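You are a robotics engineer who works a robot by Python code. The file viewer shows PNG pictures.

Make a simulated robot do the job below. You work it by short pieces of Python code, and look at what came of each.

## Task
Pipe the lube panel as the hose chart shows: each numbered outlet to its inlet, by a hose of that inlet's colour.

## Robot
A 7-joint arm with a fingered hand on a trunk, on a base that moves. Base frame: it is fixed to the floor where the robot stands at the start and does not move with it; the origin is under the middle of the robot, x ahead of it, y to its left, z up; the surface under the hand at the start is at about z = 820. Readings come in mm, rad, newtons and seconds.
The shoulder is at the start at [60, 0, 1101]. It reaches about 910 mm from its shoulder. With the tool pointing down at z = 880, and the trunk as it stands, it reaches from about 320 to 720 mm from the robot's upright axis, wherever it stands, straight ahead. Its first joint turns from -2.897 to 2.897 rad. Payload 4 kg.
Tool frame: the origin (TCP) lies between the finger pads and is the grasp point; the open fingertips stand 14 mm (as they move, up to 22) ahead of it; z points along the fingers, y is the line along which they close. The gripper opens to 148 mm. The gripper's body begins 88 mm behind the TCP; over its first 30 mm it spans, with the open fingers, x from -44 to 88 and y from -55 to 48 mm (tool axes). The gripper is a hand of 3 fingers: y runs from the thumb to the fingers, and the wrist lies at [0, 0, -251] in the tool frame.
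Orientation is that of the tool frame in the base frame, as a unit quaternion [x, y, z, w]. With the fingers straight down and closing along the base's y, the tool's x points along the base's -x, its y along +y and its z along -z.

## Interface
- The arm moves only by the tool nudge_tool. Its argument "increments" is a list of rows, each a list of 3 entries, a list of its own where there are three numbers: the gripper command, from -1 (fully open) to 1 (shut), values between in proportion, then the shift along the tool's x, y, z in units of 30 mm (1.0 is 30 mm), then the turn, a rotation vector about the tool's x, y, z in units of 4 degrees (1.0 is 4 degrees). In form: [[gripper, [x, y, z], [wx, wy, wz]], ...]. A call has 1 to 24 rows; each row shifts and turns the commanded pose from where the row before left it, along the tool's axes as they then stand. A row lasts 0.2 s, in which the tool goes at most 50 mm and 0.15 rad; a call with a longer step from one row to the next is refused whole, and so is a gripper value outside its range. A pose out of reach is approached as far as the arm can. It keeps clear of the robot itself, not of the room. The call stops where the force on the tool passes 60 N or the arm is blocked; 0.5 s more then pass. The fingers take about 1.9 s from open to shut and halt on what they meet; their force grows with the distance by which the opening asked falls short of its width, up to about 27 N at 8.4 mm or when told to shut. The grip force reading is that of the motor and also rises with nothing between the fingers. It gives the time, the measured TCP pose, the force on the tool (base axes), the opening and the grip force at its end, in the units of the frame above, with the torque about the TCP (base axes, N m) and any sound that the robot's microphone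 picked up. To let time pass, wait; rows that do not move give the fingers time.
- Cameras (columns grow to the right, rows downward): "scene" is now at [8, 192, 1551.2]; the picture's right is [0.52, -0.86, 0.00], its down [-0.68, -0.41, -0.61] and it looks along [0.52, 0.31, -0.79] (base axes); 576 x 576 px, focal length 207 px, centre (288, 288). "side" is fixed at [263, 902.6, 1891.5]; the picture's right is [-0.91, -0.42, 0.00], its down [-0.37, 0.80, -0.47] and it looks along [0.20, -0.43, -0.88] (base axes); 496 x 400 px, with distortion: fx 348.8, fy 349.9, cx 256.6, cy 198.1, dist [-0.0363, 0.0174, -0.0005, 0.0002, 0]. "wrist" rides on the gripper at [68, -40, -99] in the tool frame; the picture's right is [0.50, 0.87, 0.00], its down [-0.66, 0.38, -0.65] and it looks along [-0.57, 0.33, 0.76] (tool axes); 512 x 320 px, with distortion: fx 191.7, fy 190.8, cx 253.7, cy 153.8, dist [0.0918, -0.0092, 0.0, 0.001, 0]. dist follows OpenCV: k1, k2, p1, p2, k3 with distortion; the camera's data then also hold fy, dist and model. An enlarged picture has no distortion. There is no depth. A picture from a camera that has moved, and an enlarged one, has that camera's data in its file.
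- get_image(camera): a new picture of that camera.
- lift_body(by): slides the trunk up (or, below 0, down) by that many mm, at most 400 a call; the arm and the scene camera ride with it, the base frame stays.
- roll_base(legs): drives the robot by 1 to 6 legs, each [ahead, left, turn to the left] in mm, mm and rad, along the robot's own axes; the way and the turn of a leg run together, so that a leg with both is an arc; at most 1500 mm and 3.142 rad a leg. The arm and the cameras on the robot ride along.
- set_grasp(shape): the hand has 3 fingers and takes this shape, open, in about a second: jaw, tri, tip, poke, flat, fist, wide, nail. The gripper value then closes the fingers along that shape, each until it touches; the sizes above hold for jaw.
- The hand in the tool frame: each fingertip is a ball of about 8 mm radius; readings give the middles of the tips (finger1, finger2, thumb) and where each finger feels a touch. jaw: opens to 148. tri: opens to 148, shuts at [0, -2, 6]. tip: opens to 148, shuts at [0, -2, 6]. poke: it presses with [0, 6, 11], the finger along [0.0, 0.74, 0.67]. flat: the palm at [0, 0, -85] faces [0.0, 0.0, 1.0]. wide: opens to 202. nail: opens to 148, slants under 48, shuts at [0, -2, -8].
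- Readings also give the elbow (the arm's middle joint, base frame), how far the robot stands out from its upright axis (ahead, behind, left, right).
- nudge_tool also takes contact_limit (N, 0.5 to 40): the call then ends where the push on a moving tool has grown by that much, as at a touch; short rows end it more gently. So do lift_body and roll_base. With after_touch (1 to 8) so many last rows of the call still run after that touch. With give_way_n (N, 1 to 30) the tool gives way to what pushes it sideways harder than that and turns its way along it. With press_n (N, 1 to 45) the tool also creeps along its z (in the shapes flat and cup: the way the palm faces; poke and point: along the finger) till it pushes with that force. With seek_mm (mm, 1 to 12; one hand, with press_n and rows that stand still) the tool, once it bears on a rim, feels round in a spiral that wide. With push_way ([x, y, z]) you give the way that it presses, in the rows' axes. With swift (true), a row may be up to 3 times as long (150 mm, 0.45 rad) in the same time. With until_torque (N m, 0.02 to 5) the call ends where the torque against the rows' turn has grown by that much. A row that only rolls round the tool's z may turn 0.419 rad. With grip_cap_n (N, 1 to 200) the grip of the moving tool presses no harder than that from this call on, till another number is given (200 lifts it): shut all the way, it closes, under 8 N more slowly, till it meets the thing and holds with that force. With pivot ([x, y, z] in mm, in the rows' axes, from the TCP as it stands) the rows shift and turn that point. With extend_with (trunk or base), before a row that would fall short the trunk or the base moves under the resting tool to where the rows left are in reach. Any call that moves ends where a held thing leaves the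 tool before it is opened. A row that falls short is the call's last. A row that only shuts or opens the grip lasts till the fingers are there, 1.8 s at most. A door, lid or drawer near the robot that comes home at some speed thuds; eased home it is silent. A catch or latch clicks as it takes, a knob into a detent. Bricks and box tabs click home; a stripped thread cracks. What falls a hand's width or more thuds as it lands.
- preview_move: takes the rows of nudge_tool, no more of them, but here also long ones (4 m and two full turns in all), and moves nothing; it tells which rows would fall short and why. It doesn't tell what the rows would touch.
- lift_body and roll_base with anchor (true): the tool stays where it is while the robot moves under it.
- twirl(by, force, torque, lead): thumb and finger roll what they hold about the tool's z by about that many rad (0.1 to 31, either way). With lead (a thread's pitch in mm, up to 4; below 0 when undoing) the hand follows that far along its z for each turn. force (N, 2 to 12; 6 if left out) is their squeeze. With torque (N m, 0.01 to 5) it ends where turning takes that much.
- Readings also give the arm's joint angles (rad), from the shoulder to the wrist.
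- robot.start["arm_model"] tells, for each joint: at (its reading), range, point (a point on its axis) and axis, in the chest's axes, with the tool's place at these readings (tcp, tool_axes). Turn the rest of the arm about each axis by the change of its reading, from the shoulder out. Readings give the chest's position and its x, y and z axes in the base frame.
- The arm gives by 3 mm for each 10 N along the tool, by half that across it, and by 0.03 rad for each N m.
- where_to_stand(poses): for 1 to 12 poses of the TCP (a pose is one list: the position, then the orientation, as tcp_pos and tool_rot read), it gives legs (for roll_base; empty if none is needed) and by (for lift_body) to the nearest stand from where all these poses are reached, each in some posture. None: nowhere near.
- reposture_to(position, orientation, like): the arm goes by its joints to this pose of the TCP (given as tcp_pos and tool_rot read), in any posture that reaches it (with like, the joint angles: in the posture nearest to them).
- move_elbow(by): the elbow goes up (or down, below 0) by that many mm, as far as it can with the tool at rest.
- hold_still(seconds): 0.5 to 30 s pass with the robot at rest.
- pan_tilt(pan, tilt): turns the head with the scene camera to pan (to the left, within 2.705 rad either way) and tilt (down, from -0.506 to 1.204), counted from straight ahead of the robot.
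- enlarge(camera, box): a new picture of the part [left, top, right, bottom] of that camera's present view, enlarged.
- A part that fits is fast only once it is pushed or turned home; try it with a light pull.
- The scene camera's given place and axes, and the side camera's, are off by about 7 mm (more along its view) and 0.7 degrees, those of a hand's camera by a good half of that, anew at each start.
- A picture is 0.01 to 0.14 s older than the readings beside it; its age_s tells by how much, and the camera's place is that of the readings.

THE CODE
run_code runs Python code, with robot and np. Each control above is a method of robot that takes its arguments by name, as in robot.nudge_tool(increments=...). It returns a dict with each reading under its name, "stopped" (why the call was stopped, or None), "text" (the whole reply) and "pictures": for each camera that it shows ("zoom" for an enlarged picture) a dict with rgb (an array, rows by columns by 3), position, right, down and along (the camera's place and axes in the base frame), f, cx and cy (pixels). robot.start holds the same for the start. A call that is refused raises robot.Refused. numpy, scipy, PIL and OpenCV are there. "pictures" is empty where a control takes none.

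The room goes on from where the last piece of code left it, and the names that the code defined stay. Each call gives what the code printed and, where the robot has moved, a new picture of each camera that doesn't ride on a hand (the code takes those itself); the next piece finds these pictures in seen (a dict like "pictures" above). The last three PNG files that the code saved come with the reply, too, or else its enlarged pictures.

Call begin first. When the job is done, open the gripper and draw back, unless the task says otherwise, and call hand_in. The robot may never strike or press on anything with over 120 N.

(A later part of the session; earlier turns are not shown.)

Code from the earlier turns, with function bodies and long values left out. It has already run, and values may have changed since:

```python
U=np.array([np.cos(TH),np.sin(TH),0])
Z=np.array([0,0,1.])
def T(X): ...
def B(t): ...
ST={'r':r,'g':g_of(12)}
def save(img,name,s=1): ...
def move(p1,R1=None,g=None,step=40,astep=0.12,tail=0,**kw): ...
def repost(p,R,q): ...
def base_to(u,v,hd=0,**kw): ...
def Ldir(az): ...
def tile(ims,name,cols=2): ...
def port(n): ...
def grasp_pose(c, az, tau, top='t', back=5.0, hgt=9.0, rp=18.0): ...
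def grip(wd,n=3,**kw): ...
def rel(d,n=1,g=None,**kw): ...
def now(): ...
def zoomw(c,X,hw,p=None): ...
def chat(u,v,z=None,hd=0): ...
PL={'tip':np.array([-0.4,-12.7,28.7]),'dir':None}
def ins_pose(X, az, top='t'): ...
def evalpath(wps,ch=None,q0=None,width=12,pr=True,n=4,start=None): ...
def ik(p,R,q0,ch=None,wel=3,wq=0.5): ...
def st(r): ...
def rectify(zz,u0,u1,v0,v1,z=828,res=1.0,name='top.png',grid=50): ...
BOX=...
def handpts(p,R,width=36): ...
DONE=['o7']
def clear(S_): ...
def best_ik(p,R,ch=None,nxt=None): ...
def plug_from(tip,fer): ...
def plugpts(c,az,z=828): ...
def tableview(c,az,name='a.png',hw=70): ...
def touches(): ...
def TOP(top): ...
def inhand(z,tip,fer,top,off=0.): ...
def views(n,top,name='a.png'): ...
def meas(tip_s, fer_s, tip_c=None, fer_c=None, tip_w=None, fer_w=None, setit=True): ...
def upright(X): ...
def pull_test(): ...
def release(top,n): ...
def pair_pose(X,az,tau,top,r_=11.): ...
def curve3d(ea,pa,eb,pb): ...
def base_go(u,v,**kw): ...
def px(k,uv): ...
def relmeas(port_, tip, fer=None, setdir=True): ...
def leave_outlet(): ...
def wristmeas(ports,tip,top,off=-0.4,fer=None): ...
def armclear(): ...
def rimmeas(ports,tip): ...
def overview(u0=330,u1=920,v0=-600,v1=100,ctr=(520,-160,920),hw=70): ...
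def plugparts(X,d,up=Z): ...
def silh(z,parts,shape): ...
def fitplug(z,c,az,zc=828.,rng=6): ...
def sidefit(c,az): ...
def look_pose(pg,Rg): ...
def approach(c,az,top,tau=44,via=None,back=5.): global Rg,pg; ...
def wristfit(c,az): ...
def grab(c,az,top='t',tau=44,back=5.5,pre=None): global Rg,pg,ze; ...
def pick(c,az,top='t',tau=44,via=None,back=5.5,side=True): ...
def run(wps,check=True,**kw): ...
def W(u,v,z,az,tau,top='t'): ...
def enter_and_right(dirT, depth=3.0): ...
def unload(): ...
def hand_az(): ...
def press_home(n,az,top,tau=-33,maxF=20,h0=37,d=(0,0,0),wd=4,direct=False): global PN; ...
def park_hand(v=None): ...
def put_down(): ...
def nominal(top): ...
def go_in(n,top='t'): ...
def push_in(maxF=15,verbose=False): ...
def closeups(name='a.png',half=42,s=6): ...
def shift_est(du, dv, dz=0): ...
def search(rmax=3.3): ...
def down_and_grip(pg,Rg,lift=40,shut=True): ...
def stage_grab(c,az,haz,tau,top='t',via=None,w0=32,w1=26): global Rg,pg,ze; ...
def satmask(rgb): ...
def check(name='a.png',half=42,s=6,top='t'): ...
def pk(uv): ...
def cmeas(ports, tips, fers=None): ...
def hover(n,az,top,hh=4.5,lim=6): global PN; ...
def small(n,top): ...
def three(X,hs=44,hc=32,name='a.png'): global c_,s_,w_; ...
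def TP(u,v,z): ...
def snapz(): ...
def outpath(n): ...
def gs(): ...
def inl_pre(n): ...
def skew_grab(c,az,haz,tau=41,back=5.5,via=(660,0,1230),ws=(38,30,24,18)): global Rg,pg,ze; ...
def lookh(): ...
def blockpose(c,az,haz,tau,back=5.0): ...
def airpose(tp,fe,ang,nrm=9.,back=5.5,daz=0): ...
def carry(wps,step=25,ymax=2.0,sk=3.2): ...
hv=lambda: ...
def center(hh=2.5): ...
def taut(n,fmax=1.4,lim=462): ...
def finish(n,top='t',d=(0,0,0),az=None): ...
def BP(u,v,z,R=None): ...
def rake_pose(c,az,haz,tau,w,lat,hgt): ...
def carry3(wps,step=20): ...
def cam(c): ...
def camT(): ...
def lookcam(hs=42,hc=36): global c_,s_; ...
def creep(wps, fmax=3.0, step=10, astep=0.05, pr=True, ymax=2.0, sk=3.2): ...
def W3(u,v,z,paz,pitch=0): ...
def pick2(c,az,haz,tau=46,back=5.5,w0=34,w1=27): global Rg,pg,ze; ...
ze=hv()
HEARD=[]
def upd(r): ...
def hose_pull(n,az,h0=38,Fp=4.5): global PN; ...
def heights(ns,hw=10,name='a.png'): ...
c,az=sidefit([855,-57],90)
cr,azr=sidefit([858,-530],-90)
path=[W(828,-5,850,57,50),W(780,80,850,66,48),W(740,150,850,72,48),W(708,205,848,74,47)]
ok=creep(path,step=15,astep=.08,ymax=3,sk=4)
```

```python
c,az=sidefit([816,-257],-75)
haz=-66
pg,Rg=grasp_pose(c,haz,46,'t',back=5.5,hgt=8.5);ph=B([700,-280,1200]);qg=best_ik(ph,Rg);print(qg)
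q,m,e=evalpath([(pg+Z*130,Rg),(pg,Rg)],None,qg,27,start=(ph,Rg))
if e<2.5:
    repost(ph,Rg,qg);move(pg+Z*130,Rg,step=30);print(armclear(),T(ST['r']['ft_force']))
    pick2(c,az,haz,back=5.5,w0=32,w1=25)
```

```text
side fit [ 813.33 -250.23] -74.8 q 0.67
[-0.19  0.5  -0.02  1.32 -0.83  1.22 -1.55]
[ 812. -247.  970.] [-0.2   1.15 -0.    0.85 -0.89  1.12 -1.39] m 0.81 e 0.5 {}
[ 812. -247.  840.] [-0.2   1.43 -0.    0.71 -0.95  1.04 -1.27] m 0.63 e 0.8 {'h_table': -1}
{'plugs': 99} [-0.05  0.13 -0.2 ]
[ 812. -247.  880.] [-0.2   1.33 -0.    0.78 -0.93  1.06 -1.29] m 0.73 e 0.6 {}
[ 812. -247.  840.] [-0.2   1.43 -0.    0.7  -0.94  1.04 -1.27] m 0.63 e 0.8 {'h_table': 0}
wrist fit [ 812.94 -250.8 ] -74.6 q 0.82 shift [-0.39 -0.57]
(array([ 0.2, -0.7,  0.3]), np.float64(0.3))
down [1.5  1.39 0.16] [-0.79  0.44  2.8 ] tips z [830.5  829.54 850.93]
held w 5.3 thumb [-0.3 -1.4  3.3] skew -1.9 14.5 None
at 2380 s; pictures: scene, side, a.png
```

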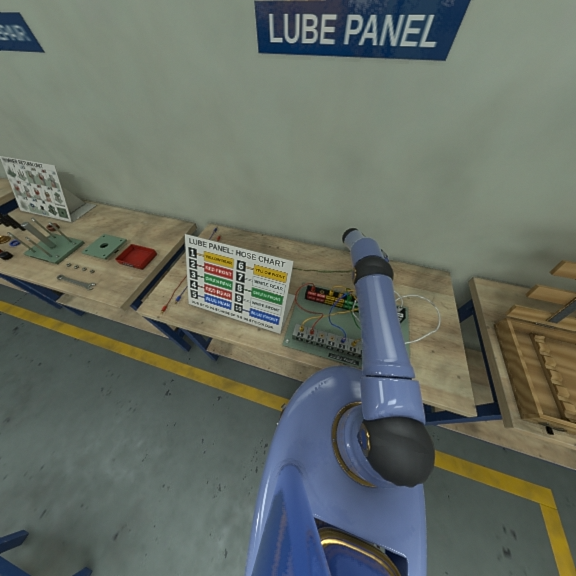

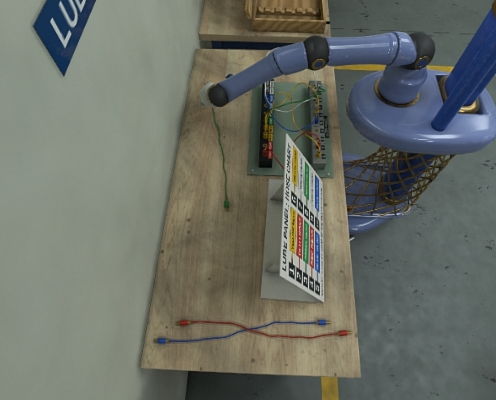

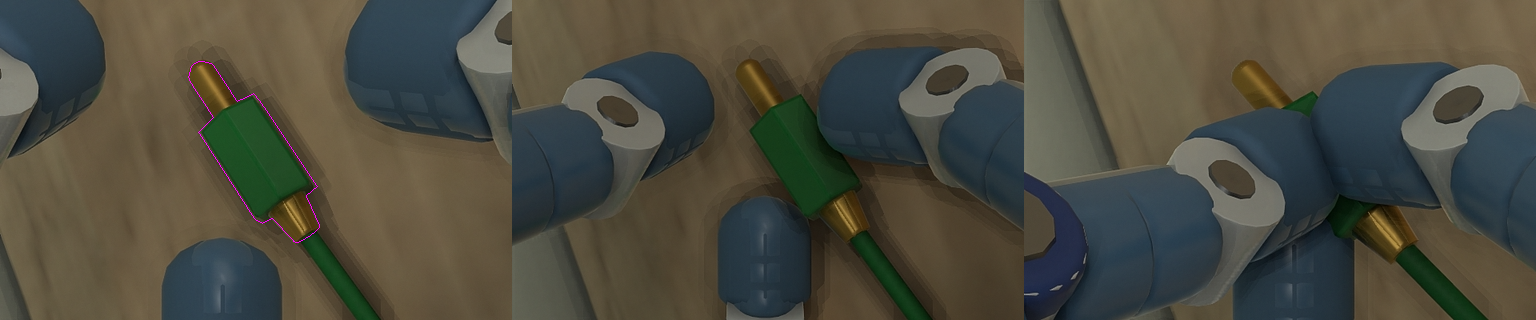

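```python
PL['tip'],PL['dir']=inhand(ze,(220,70),(383,254),'t',off=-0.2)
v=T(port('i6'))[1];print(T(port('i6')))
pa=[W(770,-265,900,-72,40),W(720,-275,930,-85,15)]
q,_,_=evalpath(pa,width=0)
ch=chat(58,v-190);q1,e=ik(*pa[-1],q,ch);print(q1,e)
def inl_pre2(n,az): return ins_pose(port(n)+Z*18+Ldir(az)*18,az,'t')
for az_ in(-42,-32):
    pb=[W(695,v-80,945,-68,-25),W(650,v-40,935,az_-6,-45),inl_pre2('i6',az_),ins_pose(port('i6')-Z*12,az_,'t')]
    evalpath(pb,ch,q1,0,start=pa[-1])
e2=zoomw('side',port('i6')+Z*50,26);e1=zoomw('scene',port('i6')+Z*50,26);tile([e2,e1],'a.png')
```

```text
tip [ -0.2  -11.05  28.18] len 43.1 angle 45.3
[ 584.47 -174.59  871.2 ]
[ 770. -265.  900.] [-0.16  1.15  0.    1.03 -0.84  1.03 -1.25] m 0.77 e 0.5 {}
[ 720. -275.  930.] [ 0.    0.97  0.    1.13 -0.31  1.04 -1.51] m 0.96 e 0.3 {}
[-0.25  1.04  0.    0.98 -0.28  1.17 -1.29] 0.31571520880003723
[ 695. -255.  945.] [-0.02  1.05  0.    0.98  0.42  1.31 -2.08] m 0.70 e 0.3 {}
[ 650. -215.  935.] [-0.03  1.31 -0.    0.62  0.58  1.75 -2.33] m 0.26 e 0.9 {}
[ 607. -195.  917.] [-0.08  1.19 -0.    0.93  0.54  1.61 -2.47] m 0.30 e 0.7 {}
[ 593. -183.  887.] [-0.11  1.21 -0.    1.    0.55  1.52 -2.5 ] m 0.42 e 0.4 {'h_iblock': -2}
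[ 695. -255.  945.] [-0.02  1.05  0.    0.98  0.42  1.31 -2.08] m 0.70 e 0.3 {}
[ 650. -215.  935.] [-0.05  1.48  0.05  0.27  0.48  1.96 -2.35] m 0.05 e 8.0 {}
[ 610. -191.  917.] [-0.12  1.32  0.    0.67  0.47  1.78 -2.51] m 0.07 e 3.4 {}
[ 594. -181.  887.] [-0.14  1.3   0.    0.8   0.47  1.67 -2.55] m 0.25 e 0.7 {'h_iblock': -2}
at 2380 s; pictures: a.png
```

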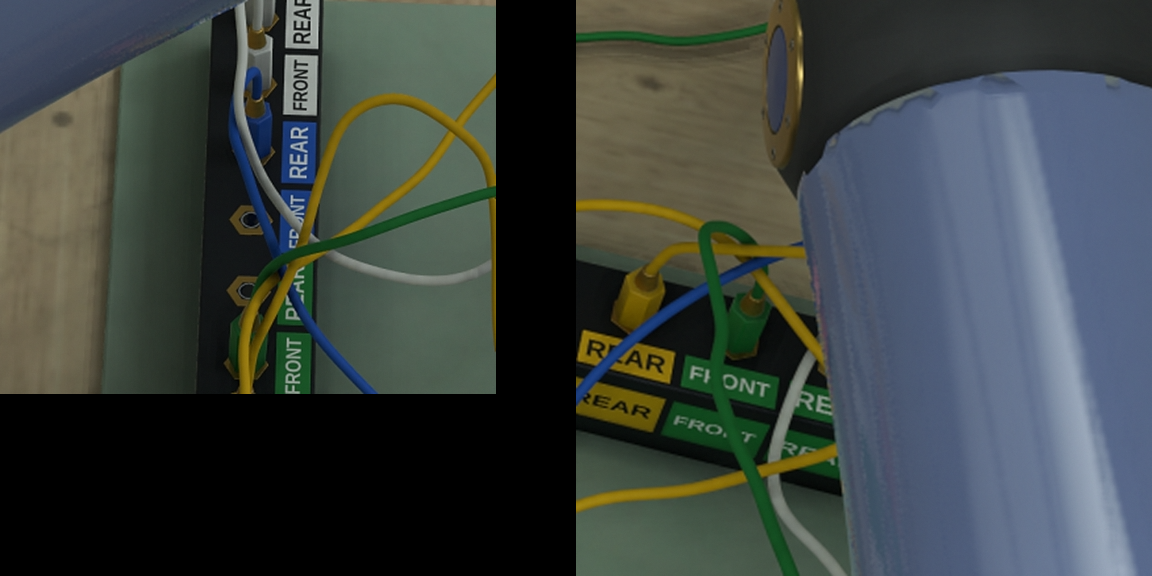

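```python
ok=creep(pa,step=18,astep=.08)
if ok:
    base_to(58,v-190,anchor=True);print(gs())
    ok=creep([W(695,v-80,945,-68,-25),W(650,v-40,935,-48,-45),inl_pre2('i6',-42)],step=14,astep=.07)
if ok:
    ze=hv();save(ze['rgb'],'b.png');hover('i6',-42,'t');print(gs())
```

```text
[ 769. -264.  901.] [ 0.4  0.4 -0.2] w 5.3 thumb [-0.3 -1.4  3.3] skew -1.9
[ 720. -273.  931.] [-0.4 -0.1 -0.5] w 5.4 thumb [-0.3 -1.4  3.3] skew -1.9
base (array([  57.92, -365.81, 1144.7 ]), np.float64(0.005721301017800424)) None [195.4, -315.8, 0.395]
w 5.4 thumb [-0.3 -1.4  3.3] skew -1.9
[ 695. -251.  946.] [0.3 0.4 0.2] w 5.4 thumb [-0.3 -1.4  3.3] skew -1.9
[ 651. -215.  934.] [-0.9 -0.7  0.3] w 5.4 thumb [-0.3 -1.4  3.3] skew -1.9
[ 608. -197.  917.] [-0.3  1.2 -0.8] w 5.4 thumb [-0.3 -1.4  3.3] skew -1.9
t 2403.0 T [ 594.12 -183.2   904.8 ] F(T) [ 0.41 -0.06  0.  ] w 5.4 ff 14.9 stop None q [0.202, 1.293, 0.707, 0.993, -0.07, 1.478, -2.168]
tip est [ 0.76 -0.64  5.69] F [ 0.69  0.36 -0.2 ]
  tips [[10.4, 3.3, 5.0], [-10.6, 5.2, 4.9], [-0.3, -1.4, 3.3]] touch [[6.3, 5.4, 9.6], [-6.3, 5.9, 10.0], None] []
w 5.4 thumb [-0.3 -1.4  3.3] skew -1.9
at 2404 s; pictures: scene, side, b.png, a.png
```

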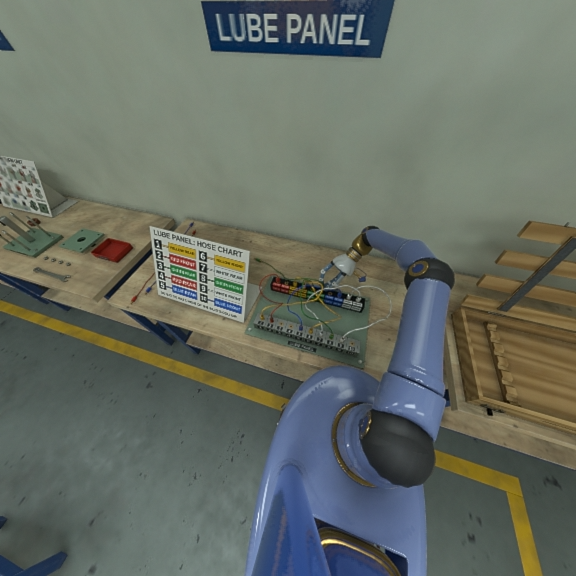

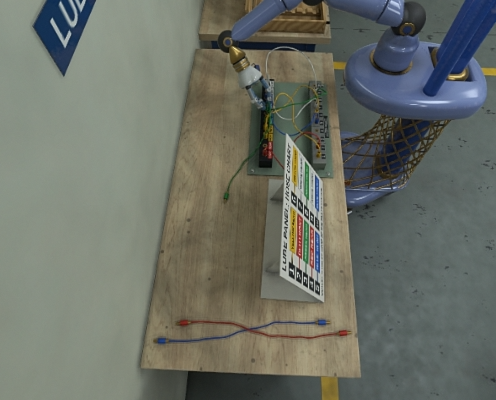

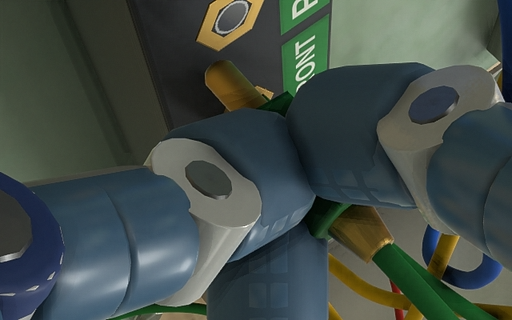

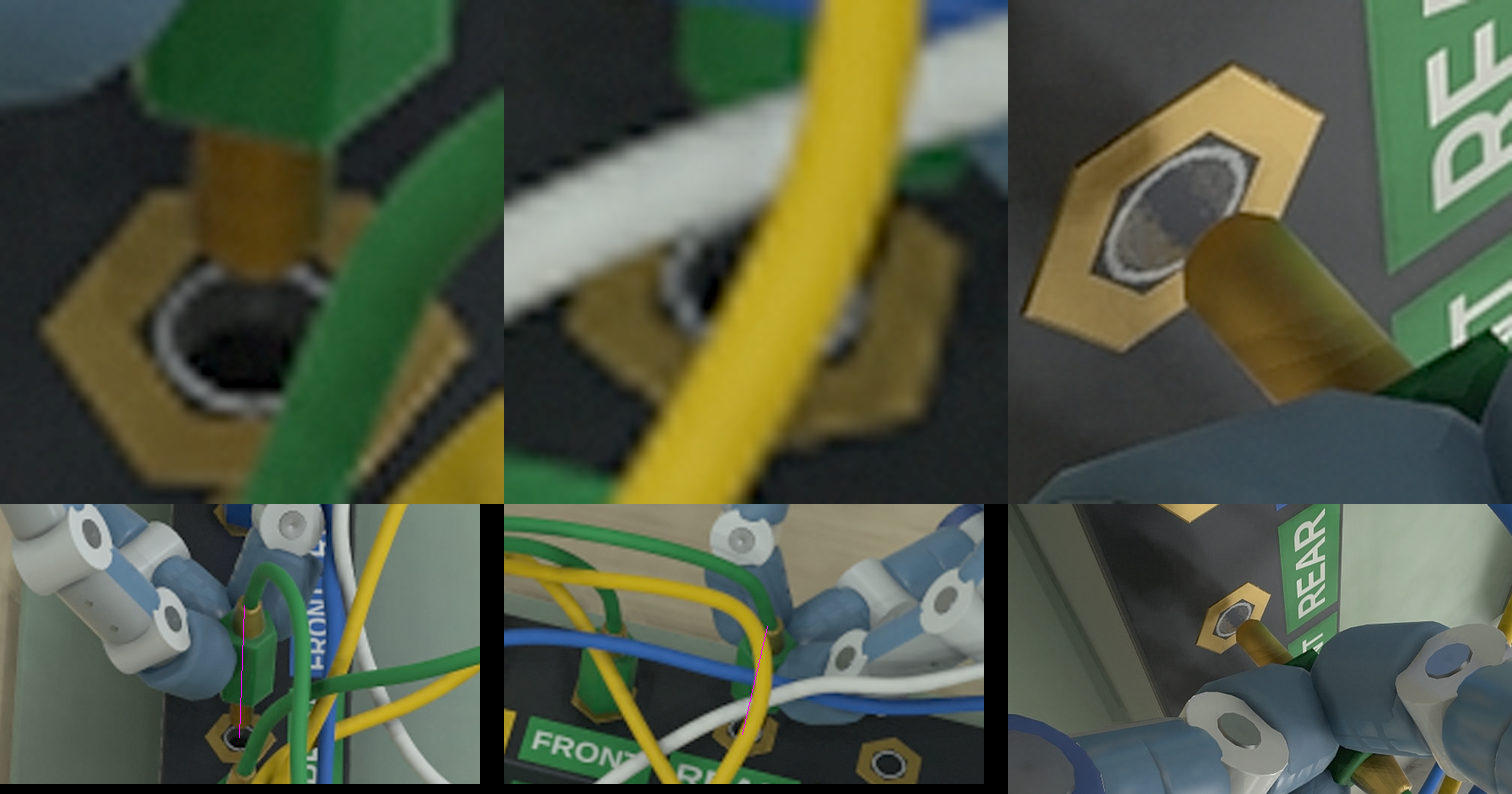

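```python
cmeas([(251,335),(1180,212)],[(257,230),(1232,258)],[(251,604),(770,626)])
center(2.0);check();print(gs())
```

```text
tip [ 0.1  -1.75  4.64] [0.09, 0.09] was [ 0.76 -0.64  5.69]
fer [-1.16 -0.4  48.78] [0.7, 0.7] len 44.2 dir [ 0.03 -0.03 -1.  ]
centre [-0.13 -0.41  2.98] 0
tip est [-0.35 -0.43  2.98] F [0.17 0.15 0.5 ]
  tips [[10.4, 3.3, 5.0], [-10.6, 5.2, 4.9], [-0.3, -1.4, 3.3]] touch [[5.7, 4.2, 9.3], [-5.5, 6.0, 10.0], None] []
w 5.4 thumb [-0.3 -1.4  3.3] skew -1.9
at 2406 s; pictures: scene, side, a.png
```

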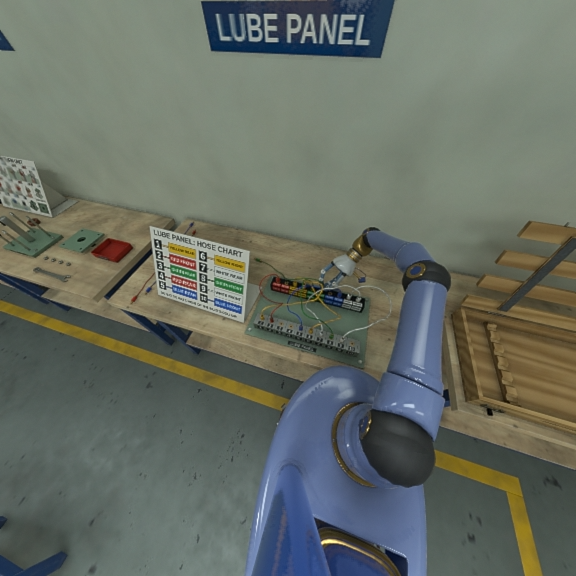

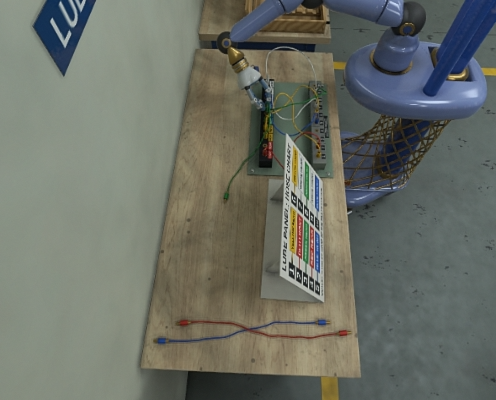

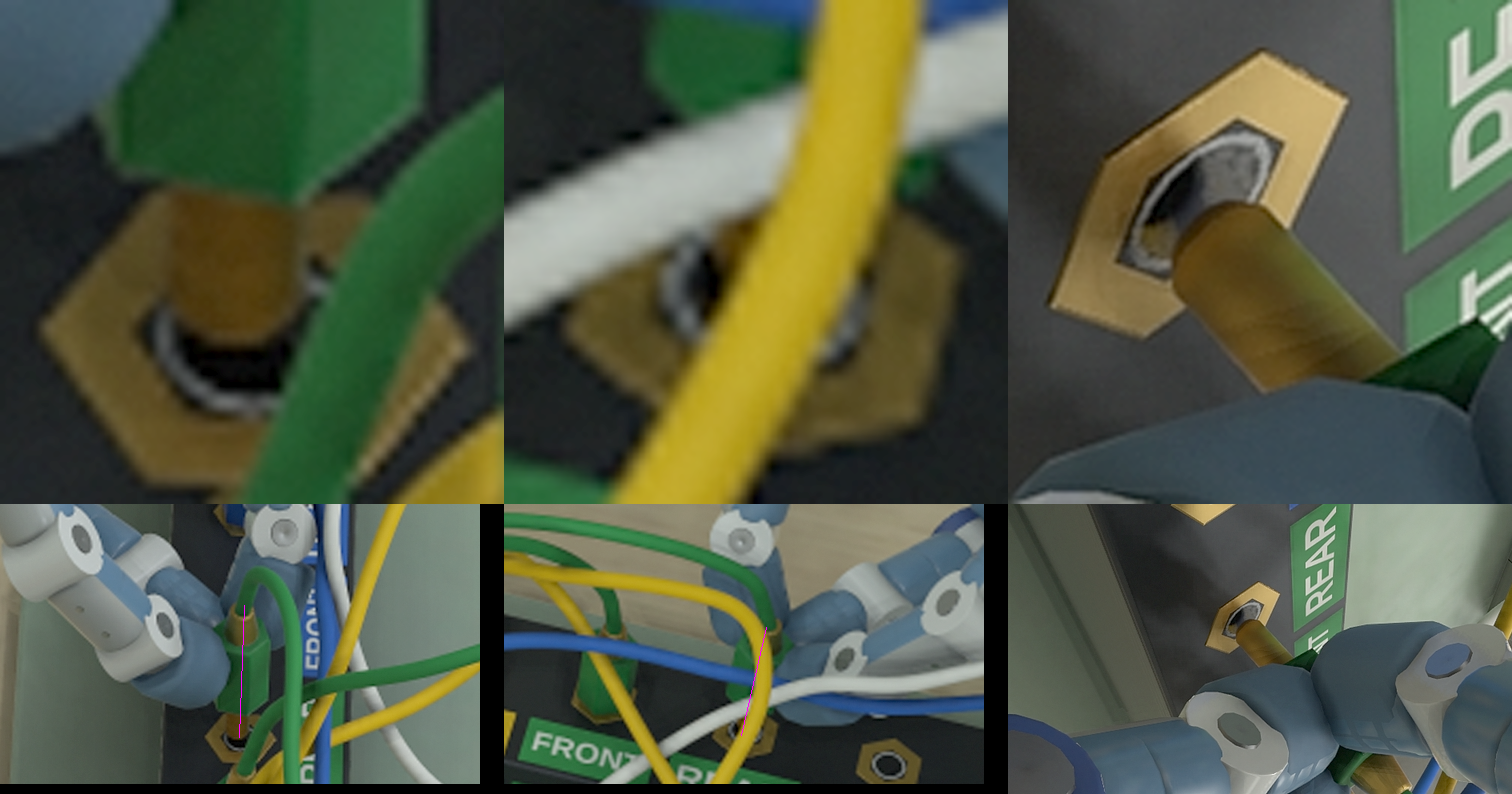

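```python
def finish(n,top='t',d=(0,0,0),az=None):
    az=hand_az() if az is None else az;h0=len(HEARD);snapped=lambda:any('snap' in x[1] for x in HEARD[h0:])
    s_=push_in(maxF=13.5)
    if s_ in('slip','nosnap'):
        now()
        if snapped(): s_='snap'
    if s_=='snap':
        if pull_test(): release(top,n)
    elif s_ in('slip','nosnap'):
        unload();rel(Z*1,1);release(top,n)
        if snapped(): s_='late snap'
        else:
            DONE.remove(n);grip(15,1,grip_cap_n=200);now()
            s_='pressed' if press_home(n,az,top,d=d,h0=38) else 'press failed'
    if s_=='rim': check(top=top)
    else: small(n,top)
    print(n,s_,DONE,armclear());return s_
cmeas([(251,335),(1199,198)],[(231,296),(1223,246)])
center(1.5)
finish('i6','t',az=-42)
```

```text
tip [0.85 0.09 2.69] [0.16, 0.16] was [-0.35 -0.43  2.98]
centre [0.06 0.41 1.84] 4
nosnap 1.7:0.3 -0.2:0.8 -2.2:0.2 -2.6:0.8 -2.0:1.2 -2.4:2.5 -4.1:3.1 -5.7:4.4 -7.1:3.2 -8.2:4.6 -7.7:6.2 -10.8:7.9 -12.0:8.5 -12.2:10.2 -12.6:11.3 -14.7:11.1 -14.8:11.0 -19.3:9.3 [ -0.09  -0.8  -19.29] [0.6 0.4 9.3]
  [heard snap at 2418.1]
pull [-0.24 -1.09 -3.9 ] rose 2.5 True None
released i6 [-0.89 -0.06 -0.2 ] None
i6 snap ['o7', 'i10', 'i9', 'o9', 'i4', 'o1', 'i3', 'o6', 'i8', 'o5', 'i1', 'i5', 'o8', 'o2', 'i6'] {'plugs': 99}
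at 2423 s; pictures: scene, side, a.png
```

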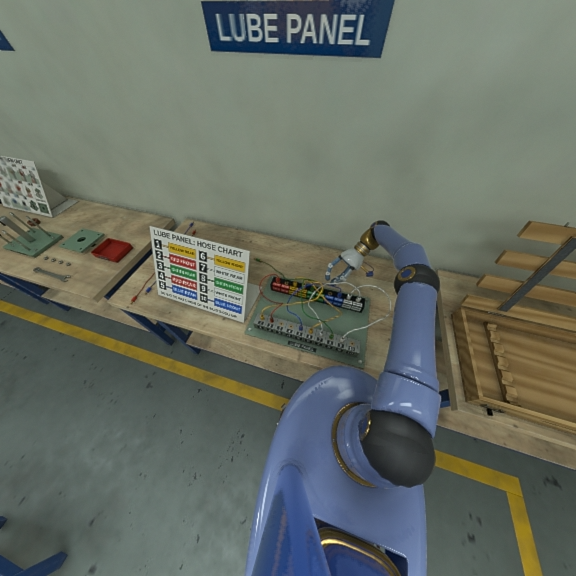

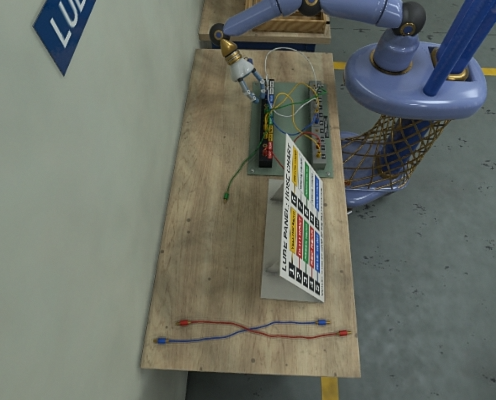

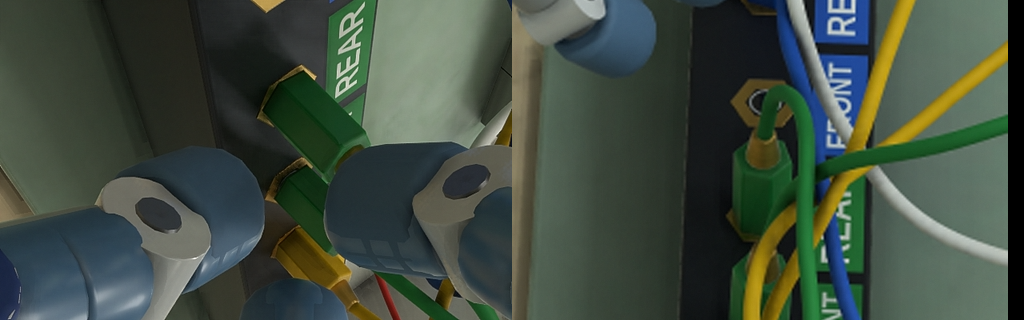

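```python
creep([W(665,v-40,1000,-55,-15),W(650,v-70,1180,-80,5),W(470,-400,1230,-130,0)],step=30,astep=.12,ymax=99,sk=99)
base_go(58,-180);overview(330,920,-400,300,ctr=(590,-20,900),hw=50)
```

```text
[ 664. -214. 1002.] [ 0.3 -0.2  0.3] w 13.0 thumb [  0.2 -14.9   6. ] skew -2.5
[ 649. -243. 1181.] [-0.5  0.1  0.4] w 13.0 thumb [  0.2 -14.9   6. ] skew -2.5
[ 470. -399. 1230.] [ 0.2 -0.4 -0.2] w 13.0 thumb [  0.2 -14.9   6. ] skew -2.5
base (array([  28.34, -365.36, 1144.9 ]), np.float64(0.0004282138309942147)) None [169.9, -324.6, 0.391]
base (array([  34.15, -175.21, 1143.6 ]), np.float64(0.08240117558165708)) None [98.1, -149.2, 0.39]
base (array([  57.32, -174.41, 1144.9 ]), np.float64(0.02598737886404633)) None [119.4, -138.6, 0.392]
at 2437 s; pictures: scene, side, a.png
```

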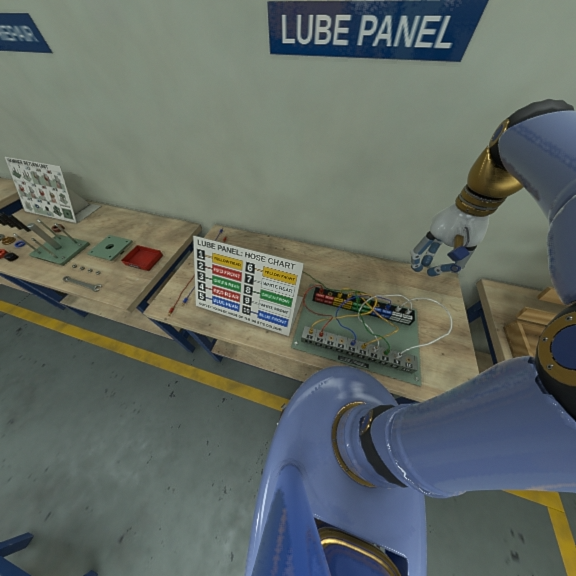

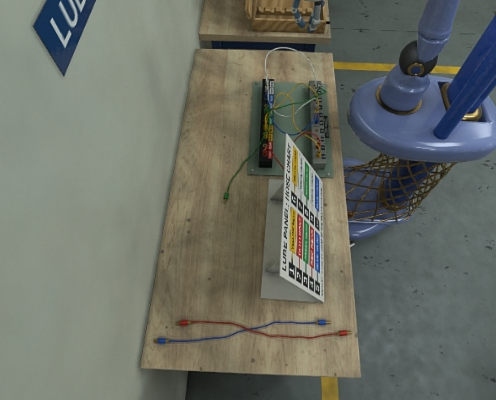

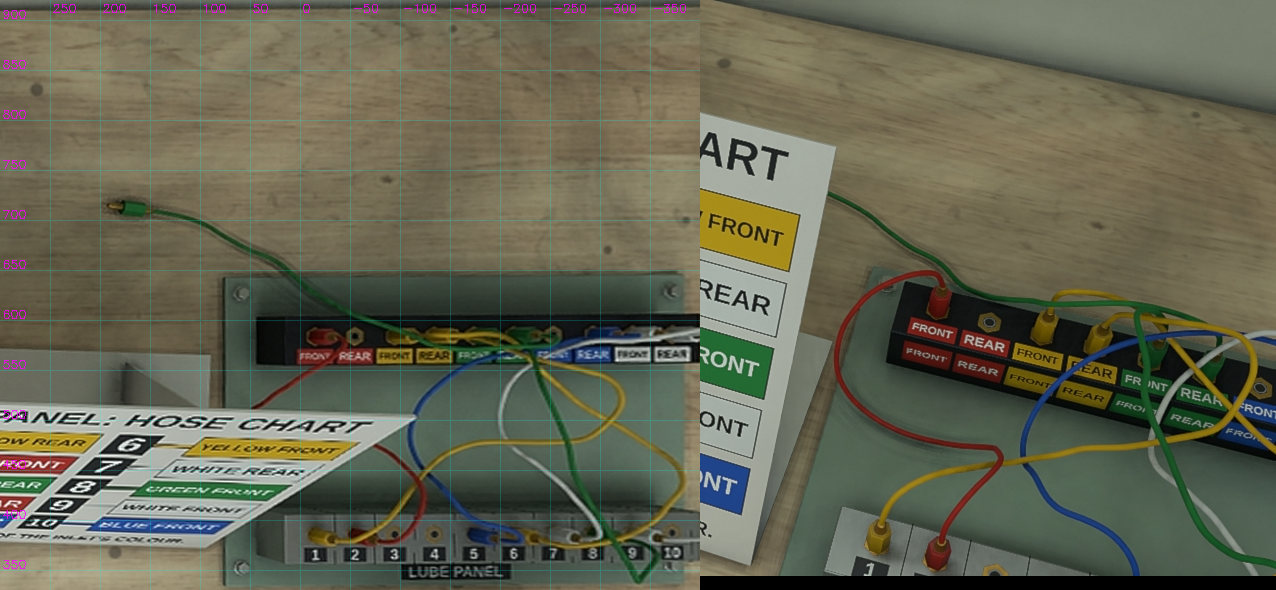

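```python
def pickat(c,az,haz=None,via=(640,30,1220),back=5.5,dh=0,**kw):
    c,az=sidefit(c,az);haz=az+dh if haz is None else haz
    pg,Rg=grasp_pose(c,haz,46,'t',back=back,hgt=8.5);ph=B(via);qg=best_ik(ph,Rg);print(qg)
    q,m,e=evalpath([(pg+Z*130,Rg),(pg,Rg)],None,qg,27,start=(ph,Rg))
    if e>2.5: raise RuntimeError('not reachable')
    grip(40,1,grip_cap_n=15);repost(ph,Rg,qg);move(pg+Z*130,Rg,step=30,contact_limit=None) if False else move(pg+Z*130,Rg,step=30)
    print(armclear(),T(ST['r']['ft_force']))
    pick2(c,az,haz,back=back,**{'w0':32,'w1':25,**kw})
pickat([712,168],82,dh=-3)
```

```text
side fit [711.55 168.65] 82.2 q 0.73
[-0.04  0.41  0.02  1.41  0.83  1.22  1.56]
[711. 165. 970.] [-0.28  0.98 -0.    1.22  1.04  0.84  1.35] m 0.92 e 0.2 {}
[711. 165. 840.] [-0.28  1.24  0.    1.13  1.2   0.76  1.13] m 0.82 e 0.4 {'h_table': -1}
{'plugs': 99} [ 0.24 -0.21  0.2 ]
[711. 165. 880.] [-0.28  1.14  0.    1.18  1.16  0.77  1.18] m 0.92 e 0.3 {}
[711. 165. 840.] [-0.28  1.23  0.    1.13  1.2   0.76  1.13] m 0.83 e 0.3 {'h_table': 0}
wrist fit [711.41 167.5 ] 83.1 q 0.73 shift [-0.14 -1.15]
(array([-1. ,  0.1,  0.9]), np.float64(0.2))
down [ 0.97  0.46 -1.04] [ 0.37 -0.15  1.5 ] tips z [827.54 828.43 849.34]
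held w 5.9 thumb [ 0.4 -3.4  2.6] skew 0.0 14.9 None
at 2461 s; pictures: scene, side, a.png
```

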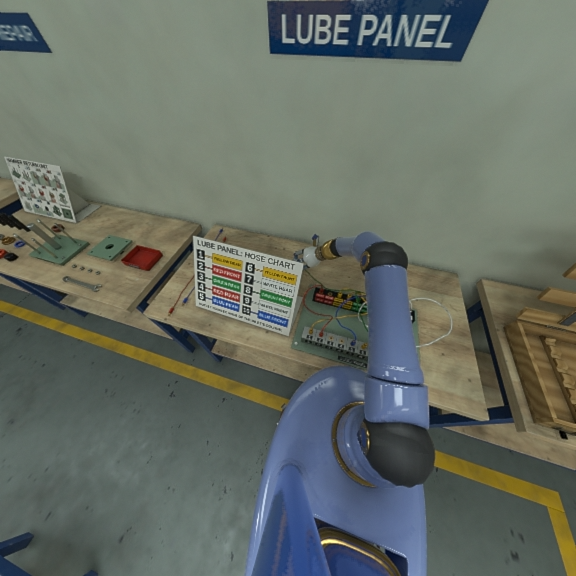

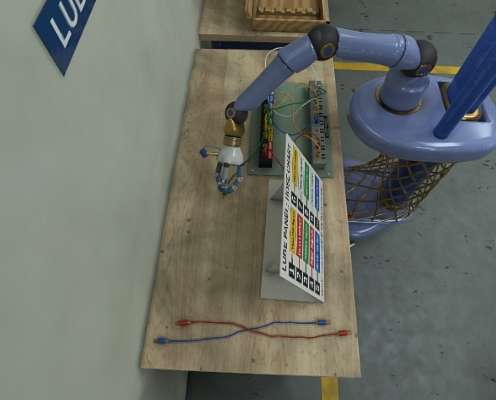

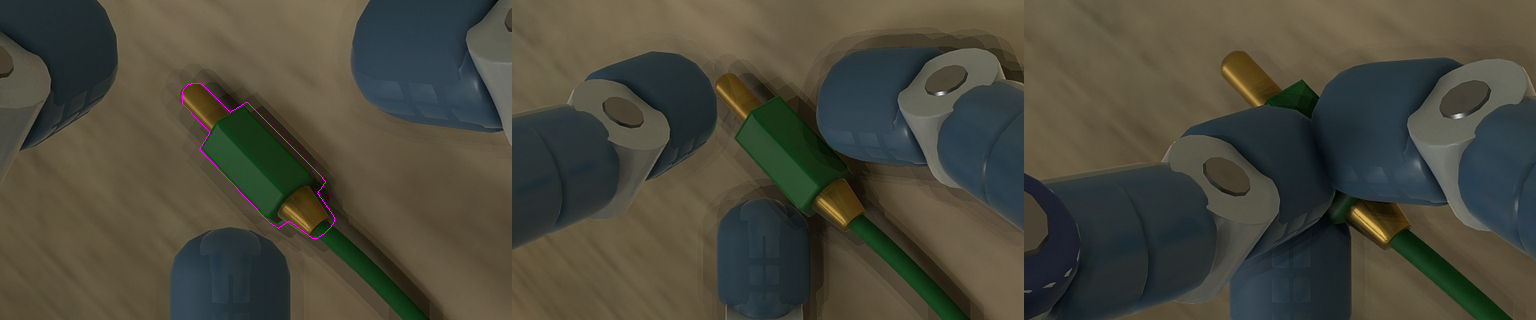

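```python
PL['tip'],PL['dir']=inhand(ze,(210,61),(375,237),'t',off=0.2)
v=T(port('o3'))[1]
pa=[W(715,160,980,76,46),W(690,125,1110,76,46),W(610,60,1205,88,44),W(490,5,1225,118,36),W(385,-45,1190,150,26)]
q,m,e=evalpath(pa,width=0)
ok=e<2 and creep(pa,step=22,astep=.1)
if ok:
    base_go(20,-370,anchor=True);print(gs());ok=creep([W(300,-65,1120,172,22)],step=22,astep=.1)
ze=hv();s_=zoomw('side',B([450,-80,1030]),90);c_=zoomw('scene',B([450,-80,1000]),90);tile([ze,s_,c_],'a.png',3)
```

```text
tip [  0.2  -13.23  28.69] len 42.0 angle 42.4
[715. 160. 980.] [-0.28  0.93 -0.    1.27  1.06  0.79  1.37] m 0.96 e 0.3 {}
[ 690.  125. 1110.] [-0.23  0.65 -0.    1.35  0.92  0.94  1.55] m 1.07 e 0.2 {}
[ 610.   60. 1205.] [-0.13  0.41 -0.    1.43  0.8   1.27  1.49] m 0.74 e 0.1 {}
[ 490.    5. 1225.] [-0.11  0.25  0.01  1.53  0.58  1.61  1.14] m 0.40 e 0.0 {}
[ 385.  -45. 1190.] [-0.18  0.04  0.03  1.84  0.3   1.61  0.69] m 0.38 e 0.0 {}
[717. 161. 979.] [-0.1 -0.7 -0.1] w 6.0 thumb [ 0.4 -3.4  2.6] skew 0.0
[ 691.  125. 1110.] [-0.9 -1.  -0.6] w 5.9 thumb [ 0.4 -3.4  2.6] skew 0.0
[ 610.   61. 1205.] [-0.3  0.1  0. ] w 5.9 thumb [ 0.4 -3.4  2.6] skew 0.0
[ 490.    5. 1223.] [-0.1  0.1  0.3] w 6.1 thumb [-0.1 -3.2  2.8] skew 0.0
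[ 386.  -46. 1189.] [-0.3 -0.3  0.4] w 6.1 thumb [-0.1 -3.2  2.8] skew 0.0
base (array([  30.74, -175.09, 1144.9 ]), np.float64(0.01850027610646402)) None [94.0, -151.8, 0.393]
base (array([  20.28, -371.22, 1143.9 ]), np.float64(-0.10490619124614897)) None [160.3, -334.9, 0.392]
w 6.1 thumb [-0.1 -3.2  2.8] skew 0.0
[ 299.  -65. 1121.] [ 0.7 -1.   0.3] w 6.1 thumb [-0.1 -3.2  2.8] skew 0.0
at 2486 s; pictures: scene, side, a.png
```

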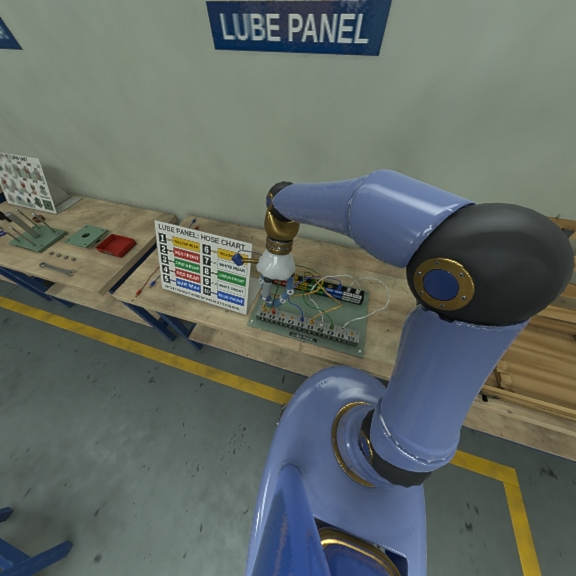

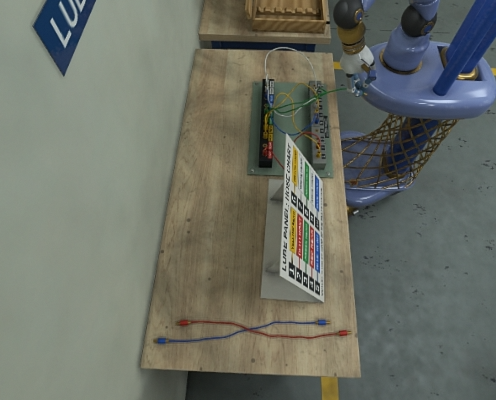

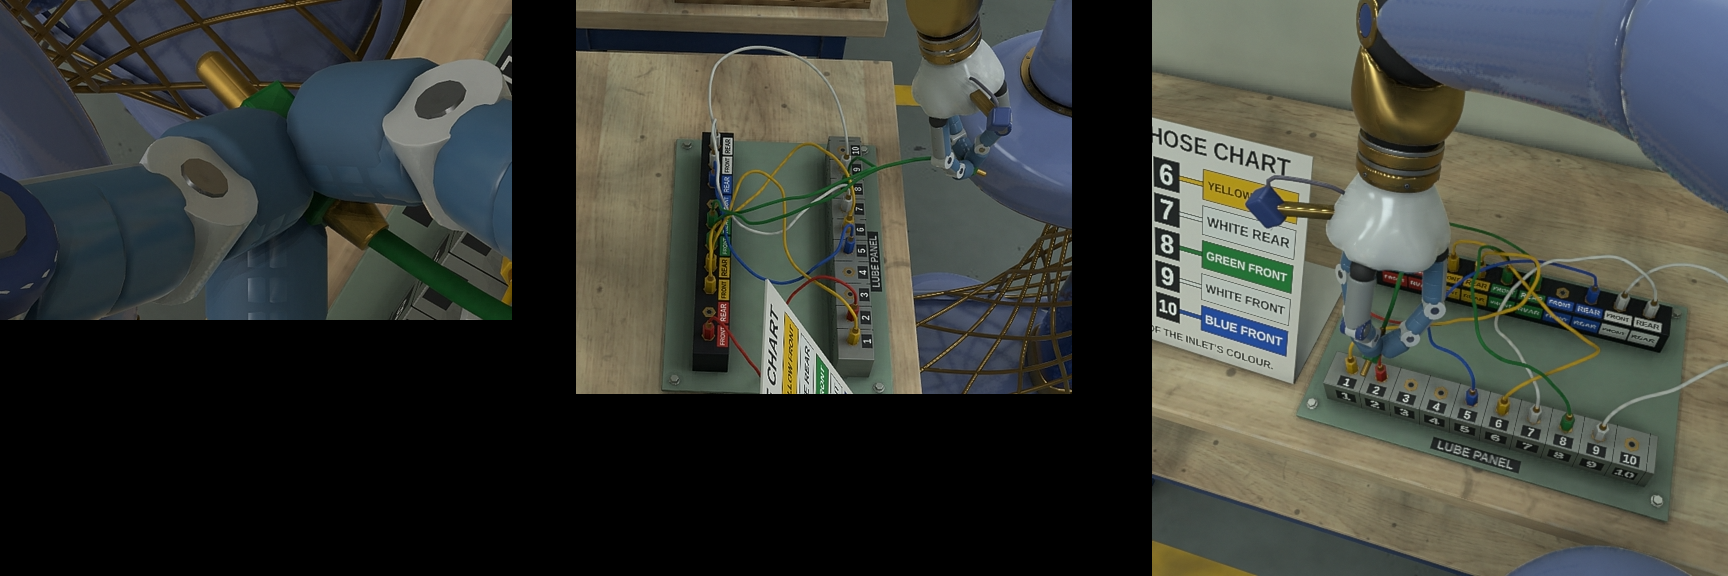

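```python
PL['tip'],PL['dir']=inhand(ze,(210,62),(375,238),'t',off=0.2)
base_go(-10,v-385,anchor=True);upd(robot.pan_tilt(pan=0.5,tilt=0.95));print(gs())
pc=[W(265,v,1055,178,16),W(298,v,1005,178,-12),W(345,v,955,178,-38),ins_pose(port('o3')+Z*24-U*14,178,'t')]
ok=creep(pc,step=15,astep=.08)
ze=hv();s_=zoomw('side',B([420,-60,940]),50);c_=zoomw('scene',B([420,-60,940]),50);tile([ze,s_,c_],'b.png',3)
if ok: hover('o3',178,'t');print(gs())
```

```text
tip [  0.2  -13.22  28.36] len 41.9 angle 42.4
base (array([  -9.89, -446.94, 1144.3 ]), np.float64(0.05154815419544886)) None [159.9, -415.5, 0.396]
w 6.1 thumb [-0.1 -3.2  2.8] skew 0.0
[ 265.  -58. 1052.] [-0.2  0.8 -0.5] w 6.0 thumb [-0.1 -3.2  2.8] skew 0.0
[ 298.  -60. 1005.] [0.8 0.  0. ] w 6.0 thumb [-0.1 -3.2  2.8] skew 0.0
[346. -61. 955.] [-0.5  1.  -0.3] w 6.0 thumb [-0.1 -3.2  2.8] skew 0.0
[367. -60. 924.] [ 0.4 -0.6 -0.3] w 6.0 thumb [-0.1 -3.2  2.8] skew 0.0
t 2503.1 T [381.14 -60.03 904.5 ] F(T) [ 0.56  0.31 -0.3 ] w 6.0 ff 14.9 stop None q [-1.459, 0.803, -0.295, 1.976, -1.372, 0.595, 2.566]
tip est [-0.17  0.26  4.6 ] F [-0.03  0.45 -0.2 ]
  tips [[11.8, 3.9, 4.7], [-10.2, 3.9, 4.2], [-0.1, -3.2, 2.8]] touch [[7.5, 6.7, 10.7], [-5.5, 5.0, 8.6], None] []
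w 6.0 thumb [-0.1 -3.2  2.8] skew 0.0
at 2504 s; pictures: scene, side, b.png, a.png
```

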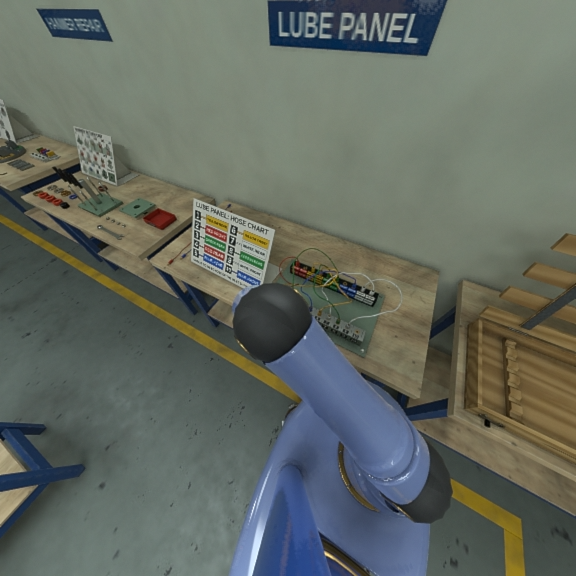

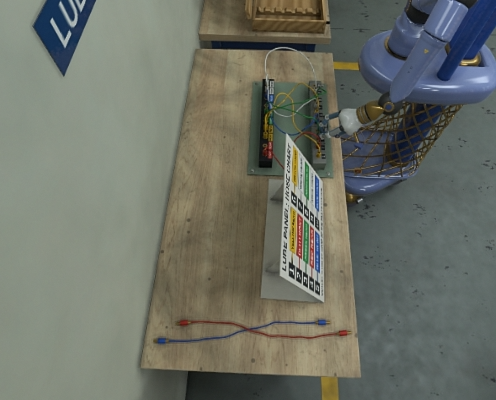

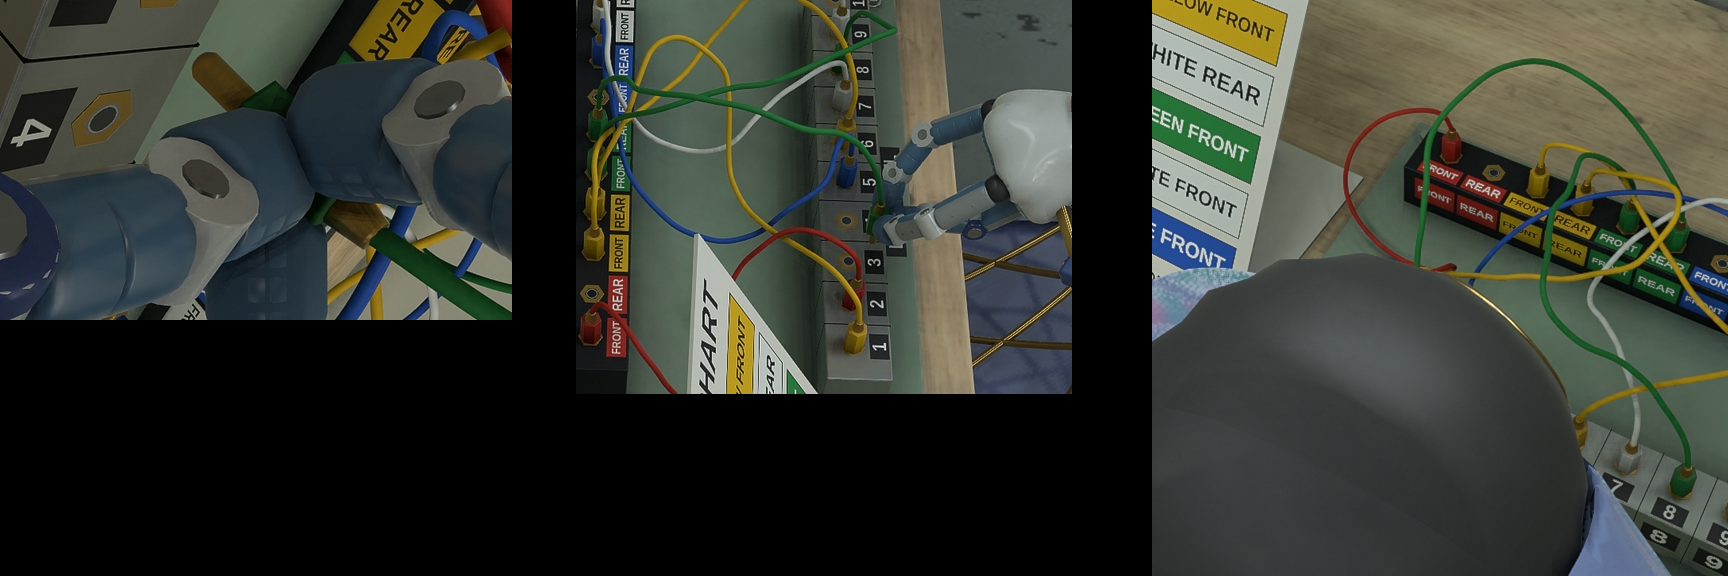

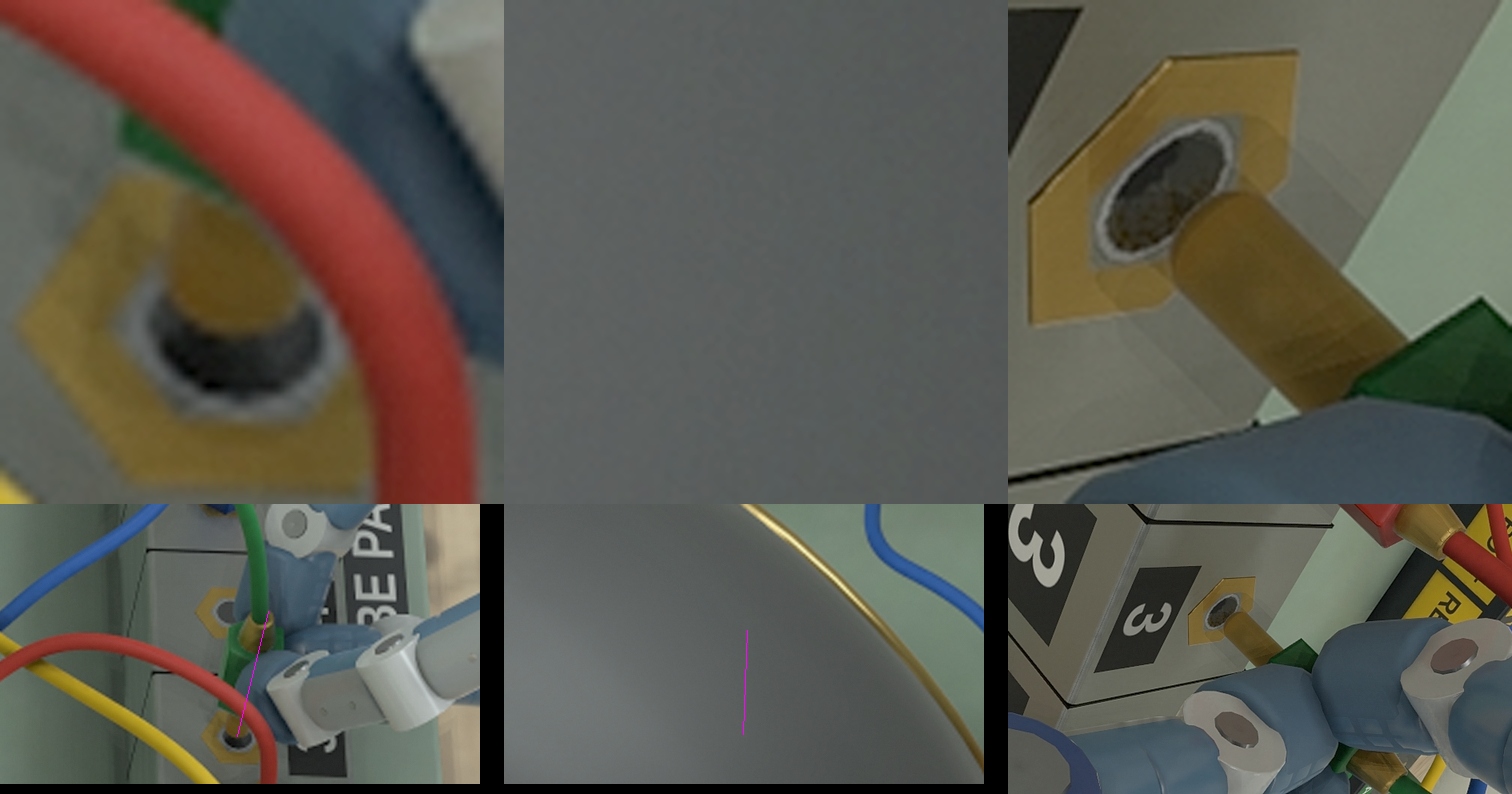

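```python
cmeas([(237,337),(1167,190)],[(234,283),(1218,236)],[(263,617),(1392,782)])
center(2.0);check();print(gs())
```

```text
tip [ 0.71 -0.2   3.23] [0.1, 0.1] was [-0.17  0.26  4.6 ]
fer [ 1.21  0.22 45.68] [0.6, 0.6] len 42.5 dir [-0.01 -0.01 -1.  ]
centre [-0.28  0.25  1.12] 3
tip est [-0.21  0.44  0.92] F [ 0.18 -0.08 -0.6 ]
  tips [[11.8, 3.9, 4.7], [-10.2, 3.9, 4.2], [-0.1, -3.2, 2.8]] touch [[6.9, 5.0, 9.4], [-6.1, 5.1, 8.6], None] []
w 6.0 thumb [-0.1 -3.2  2.8] skew 0.0
at 2506 s; pictures: scene, side, a.png
```

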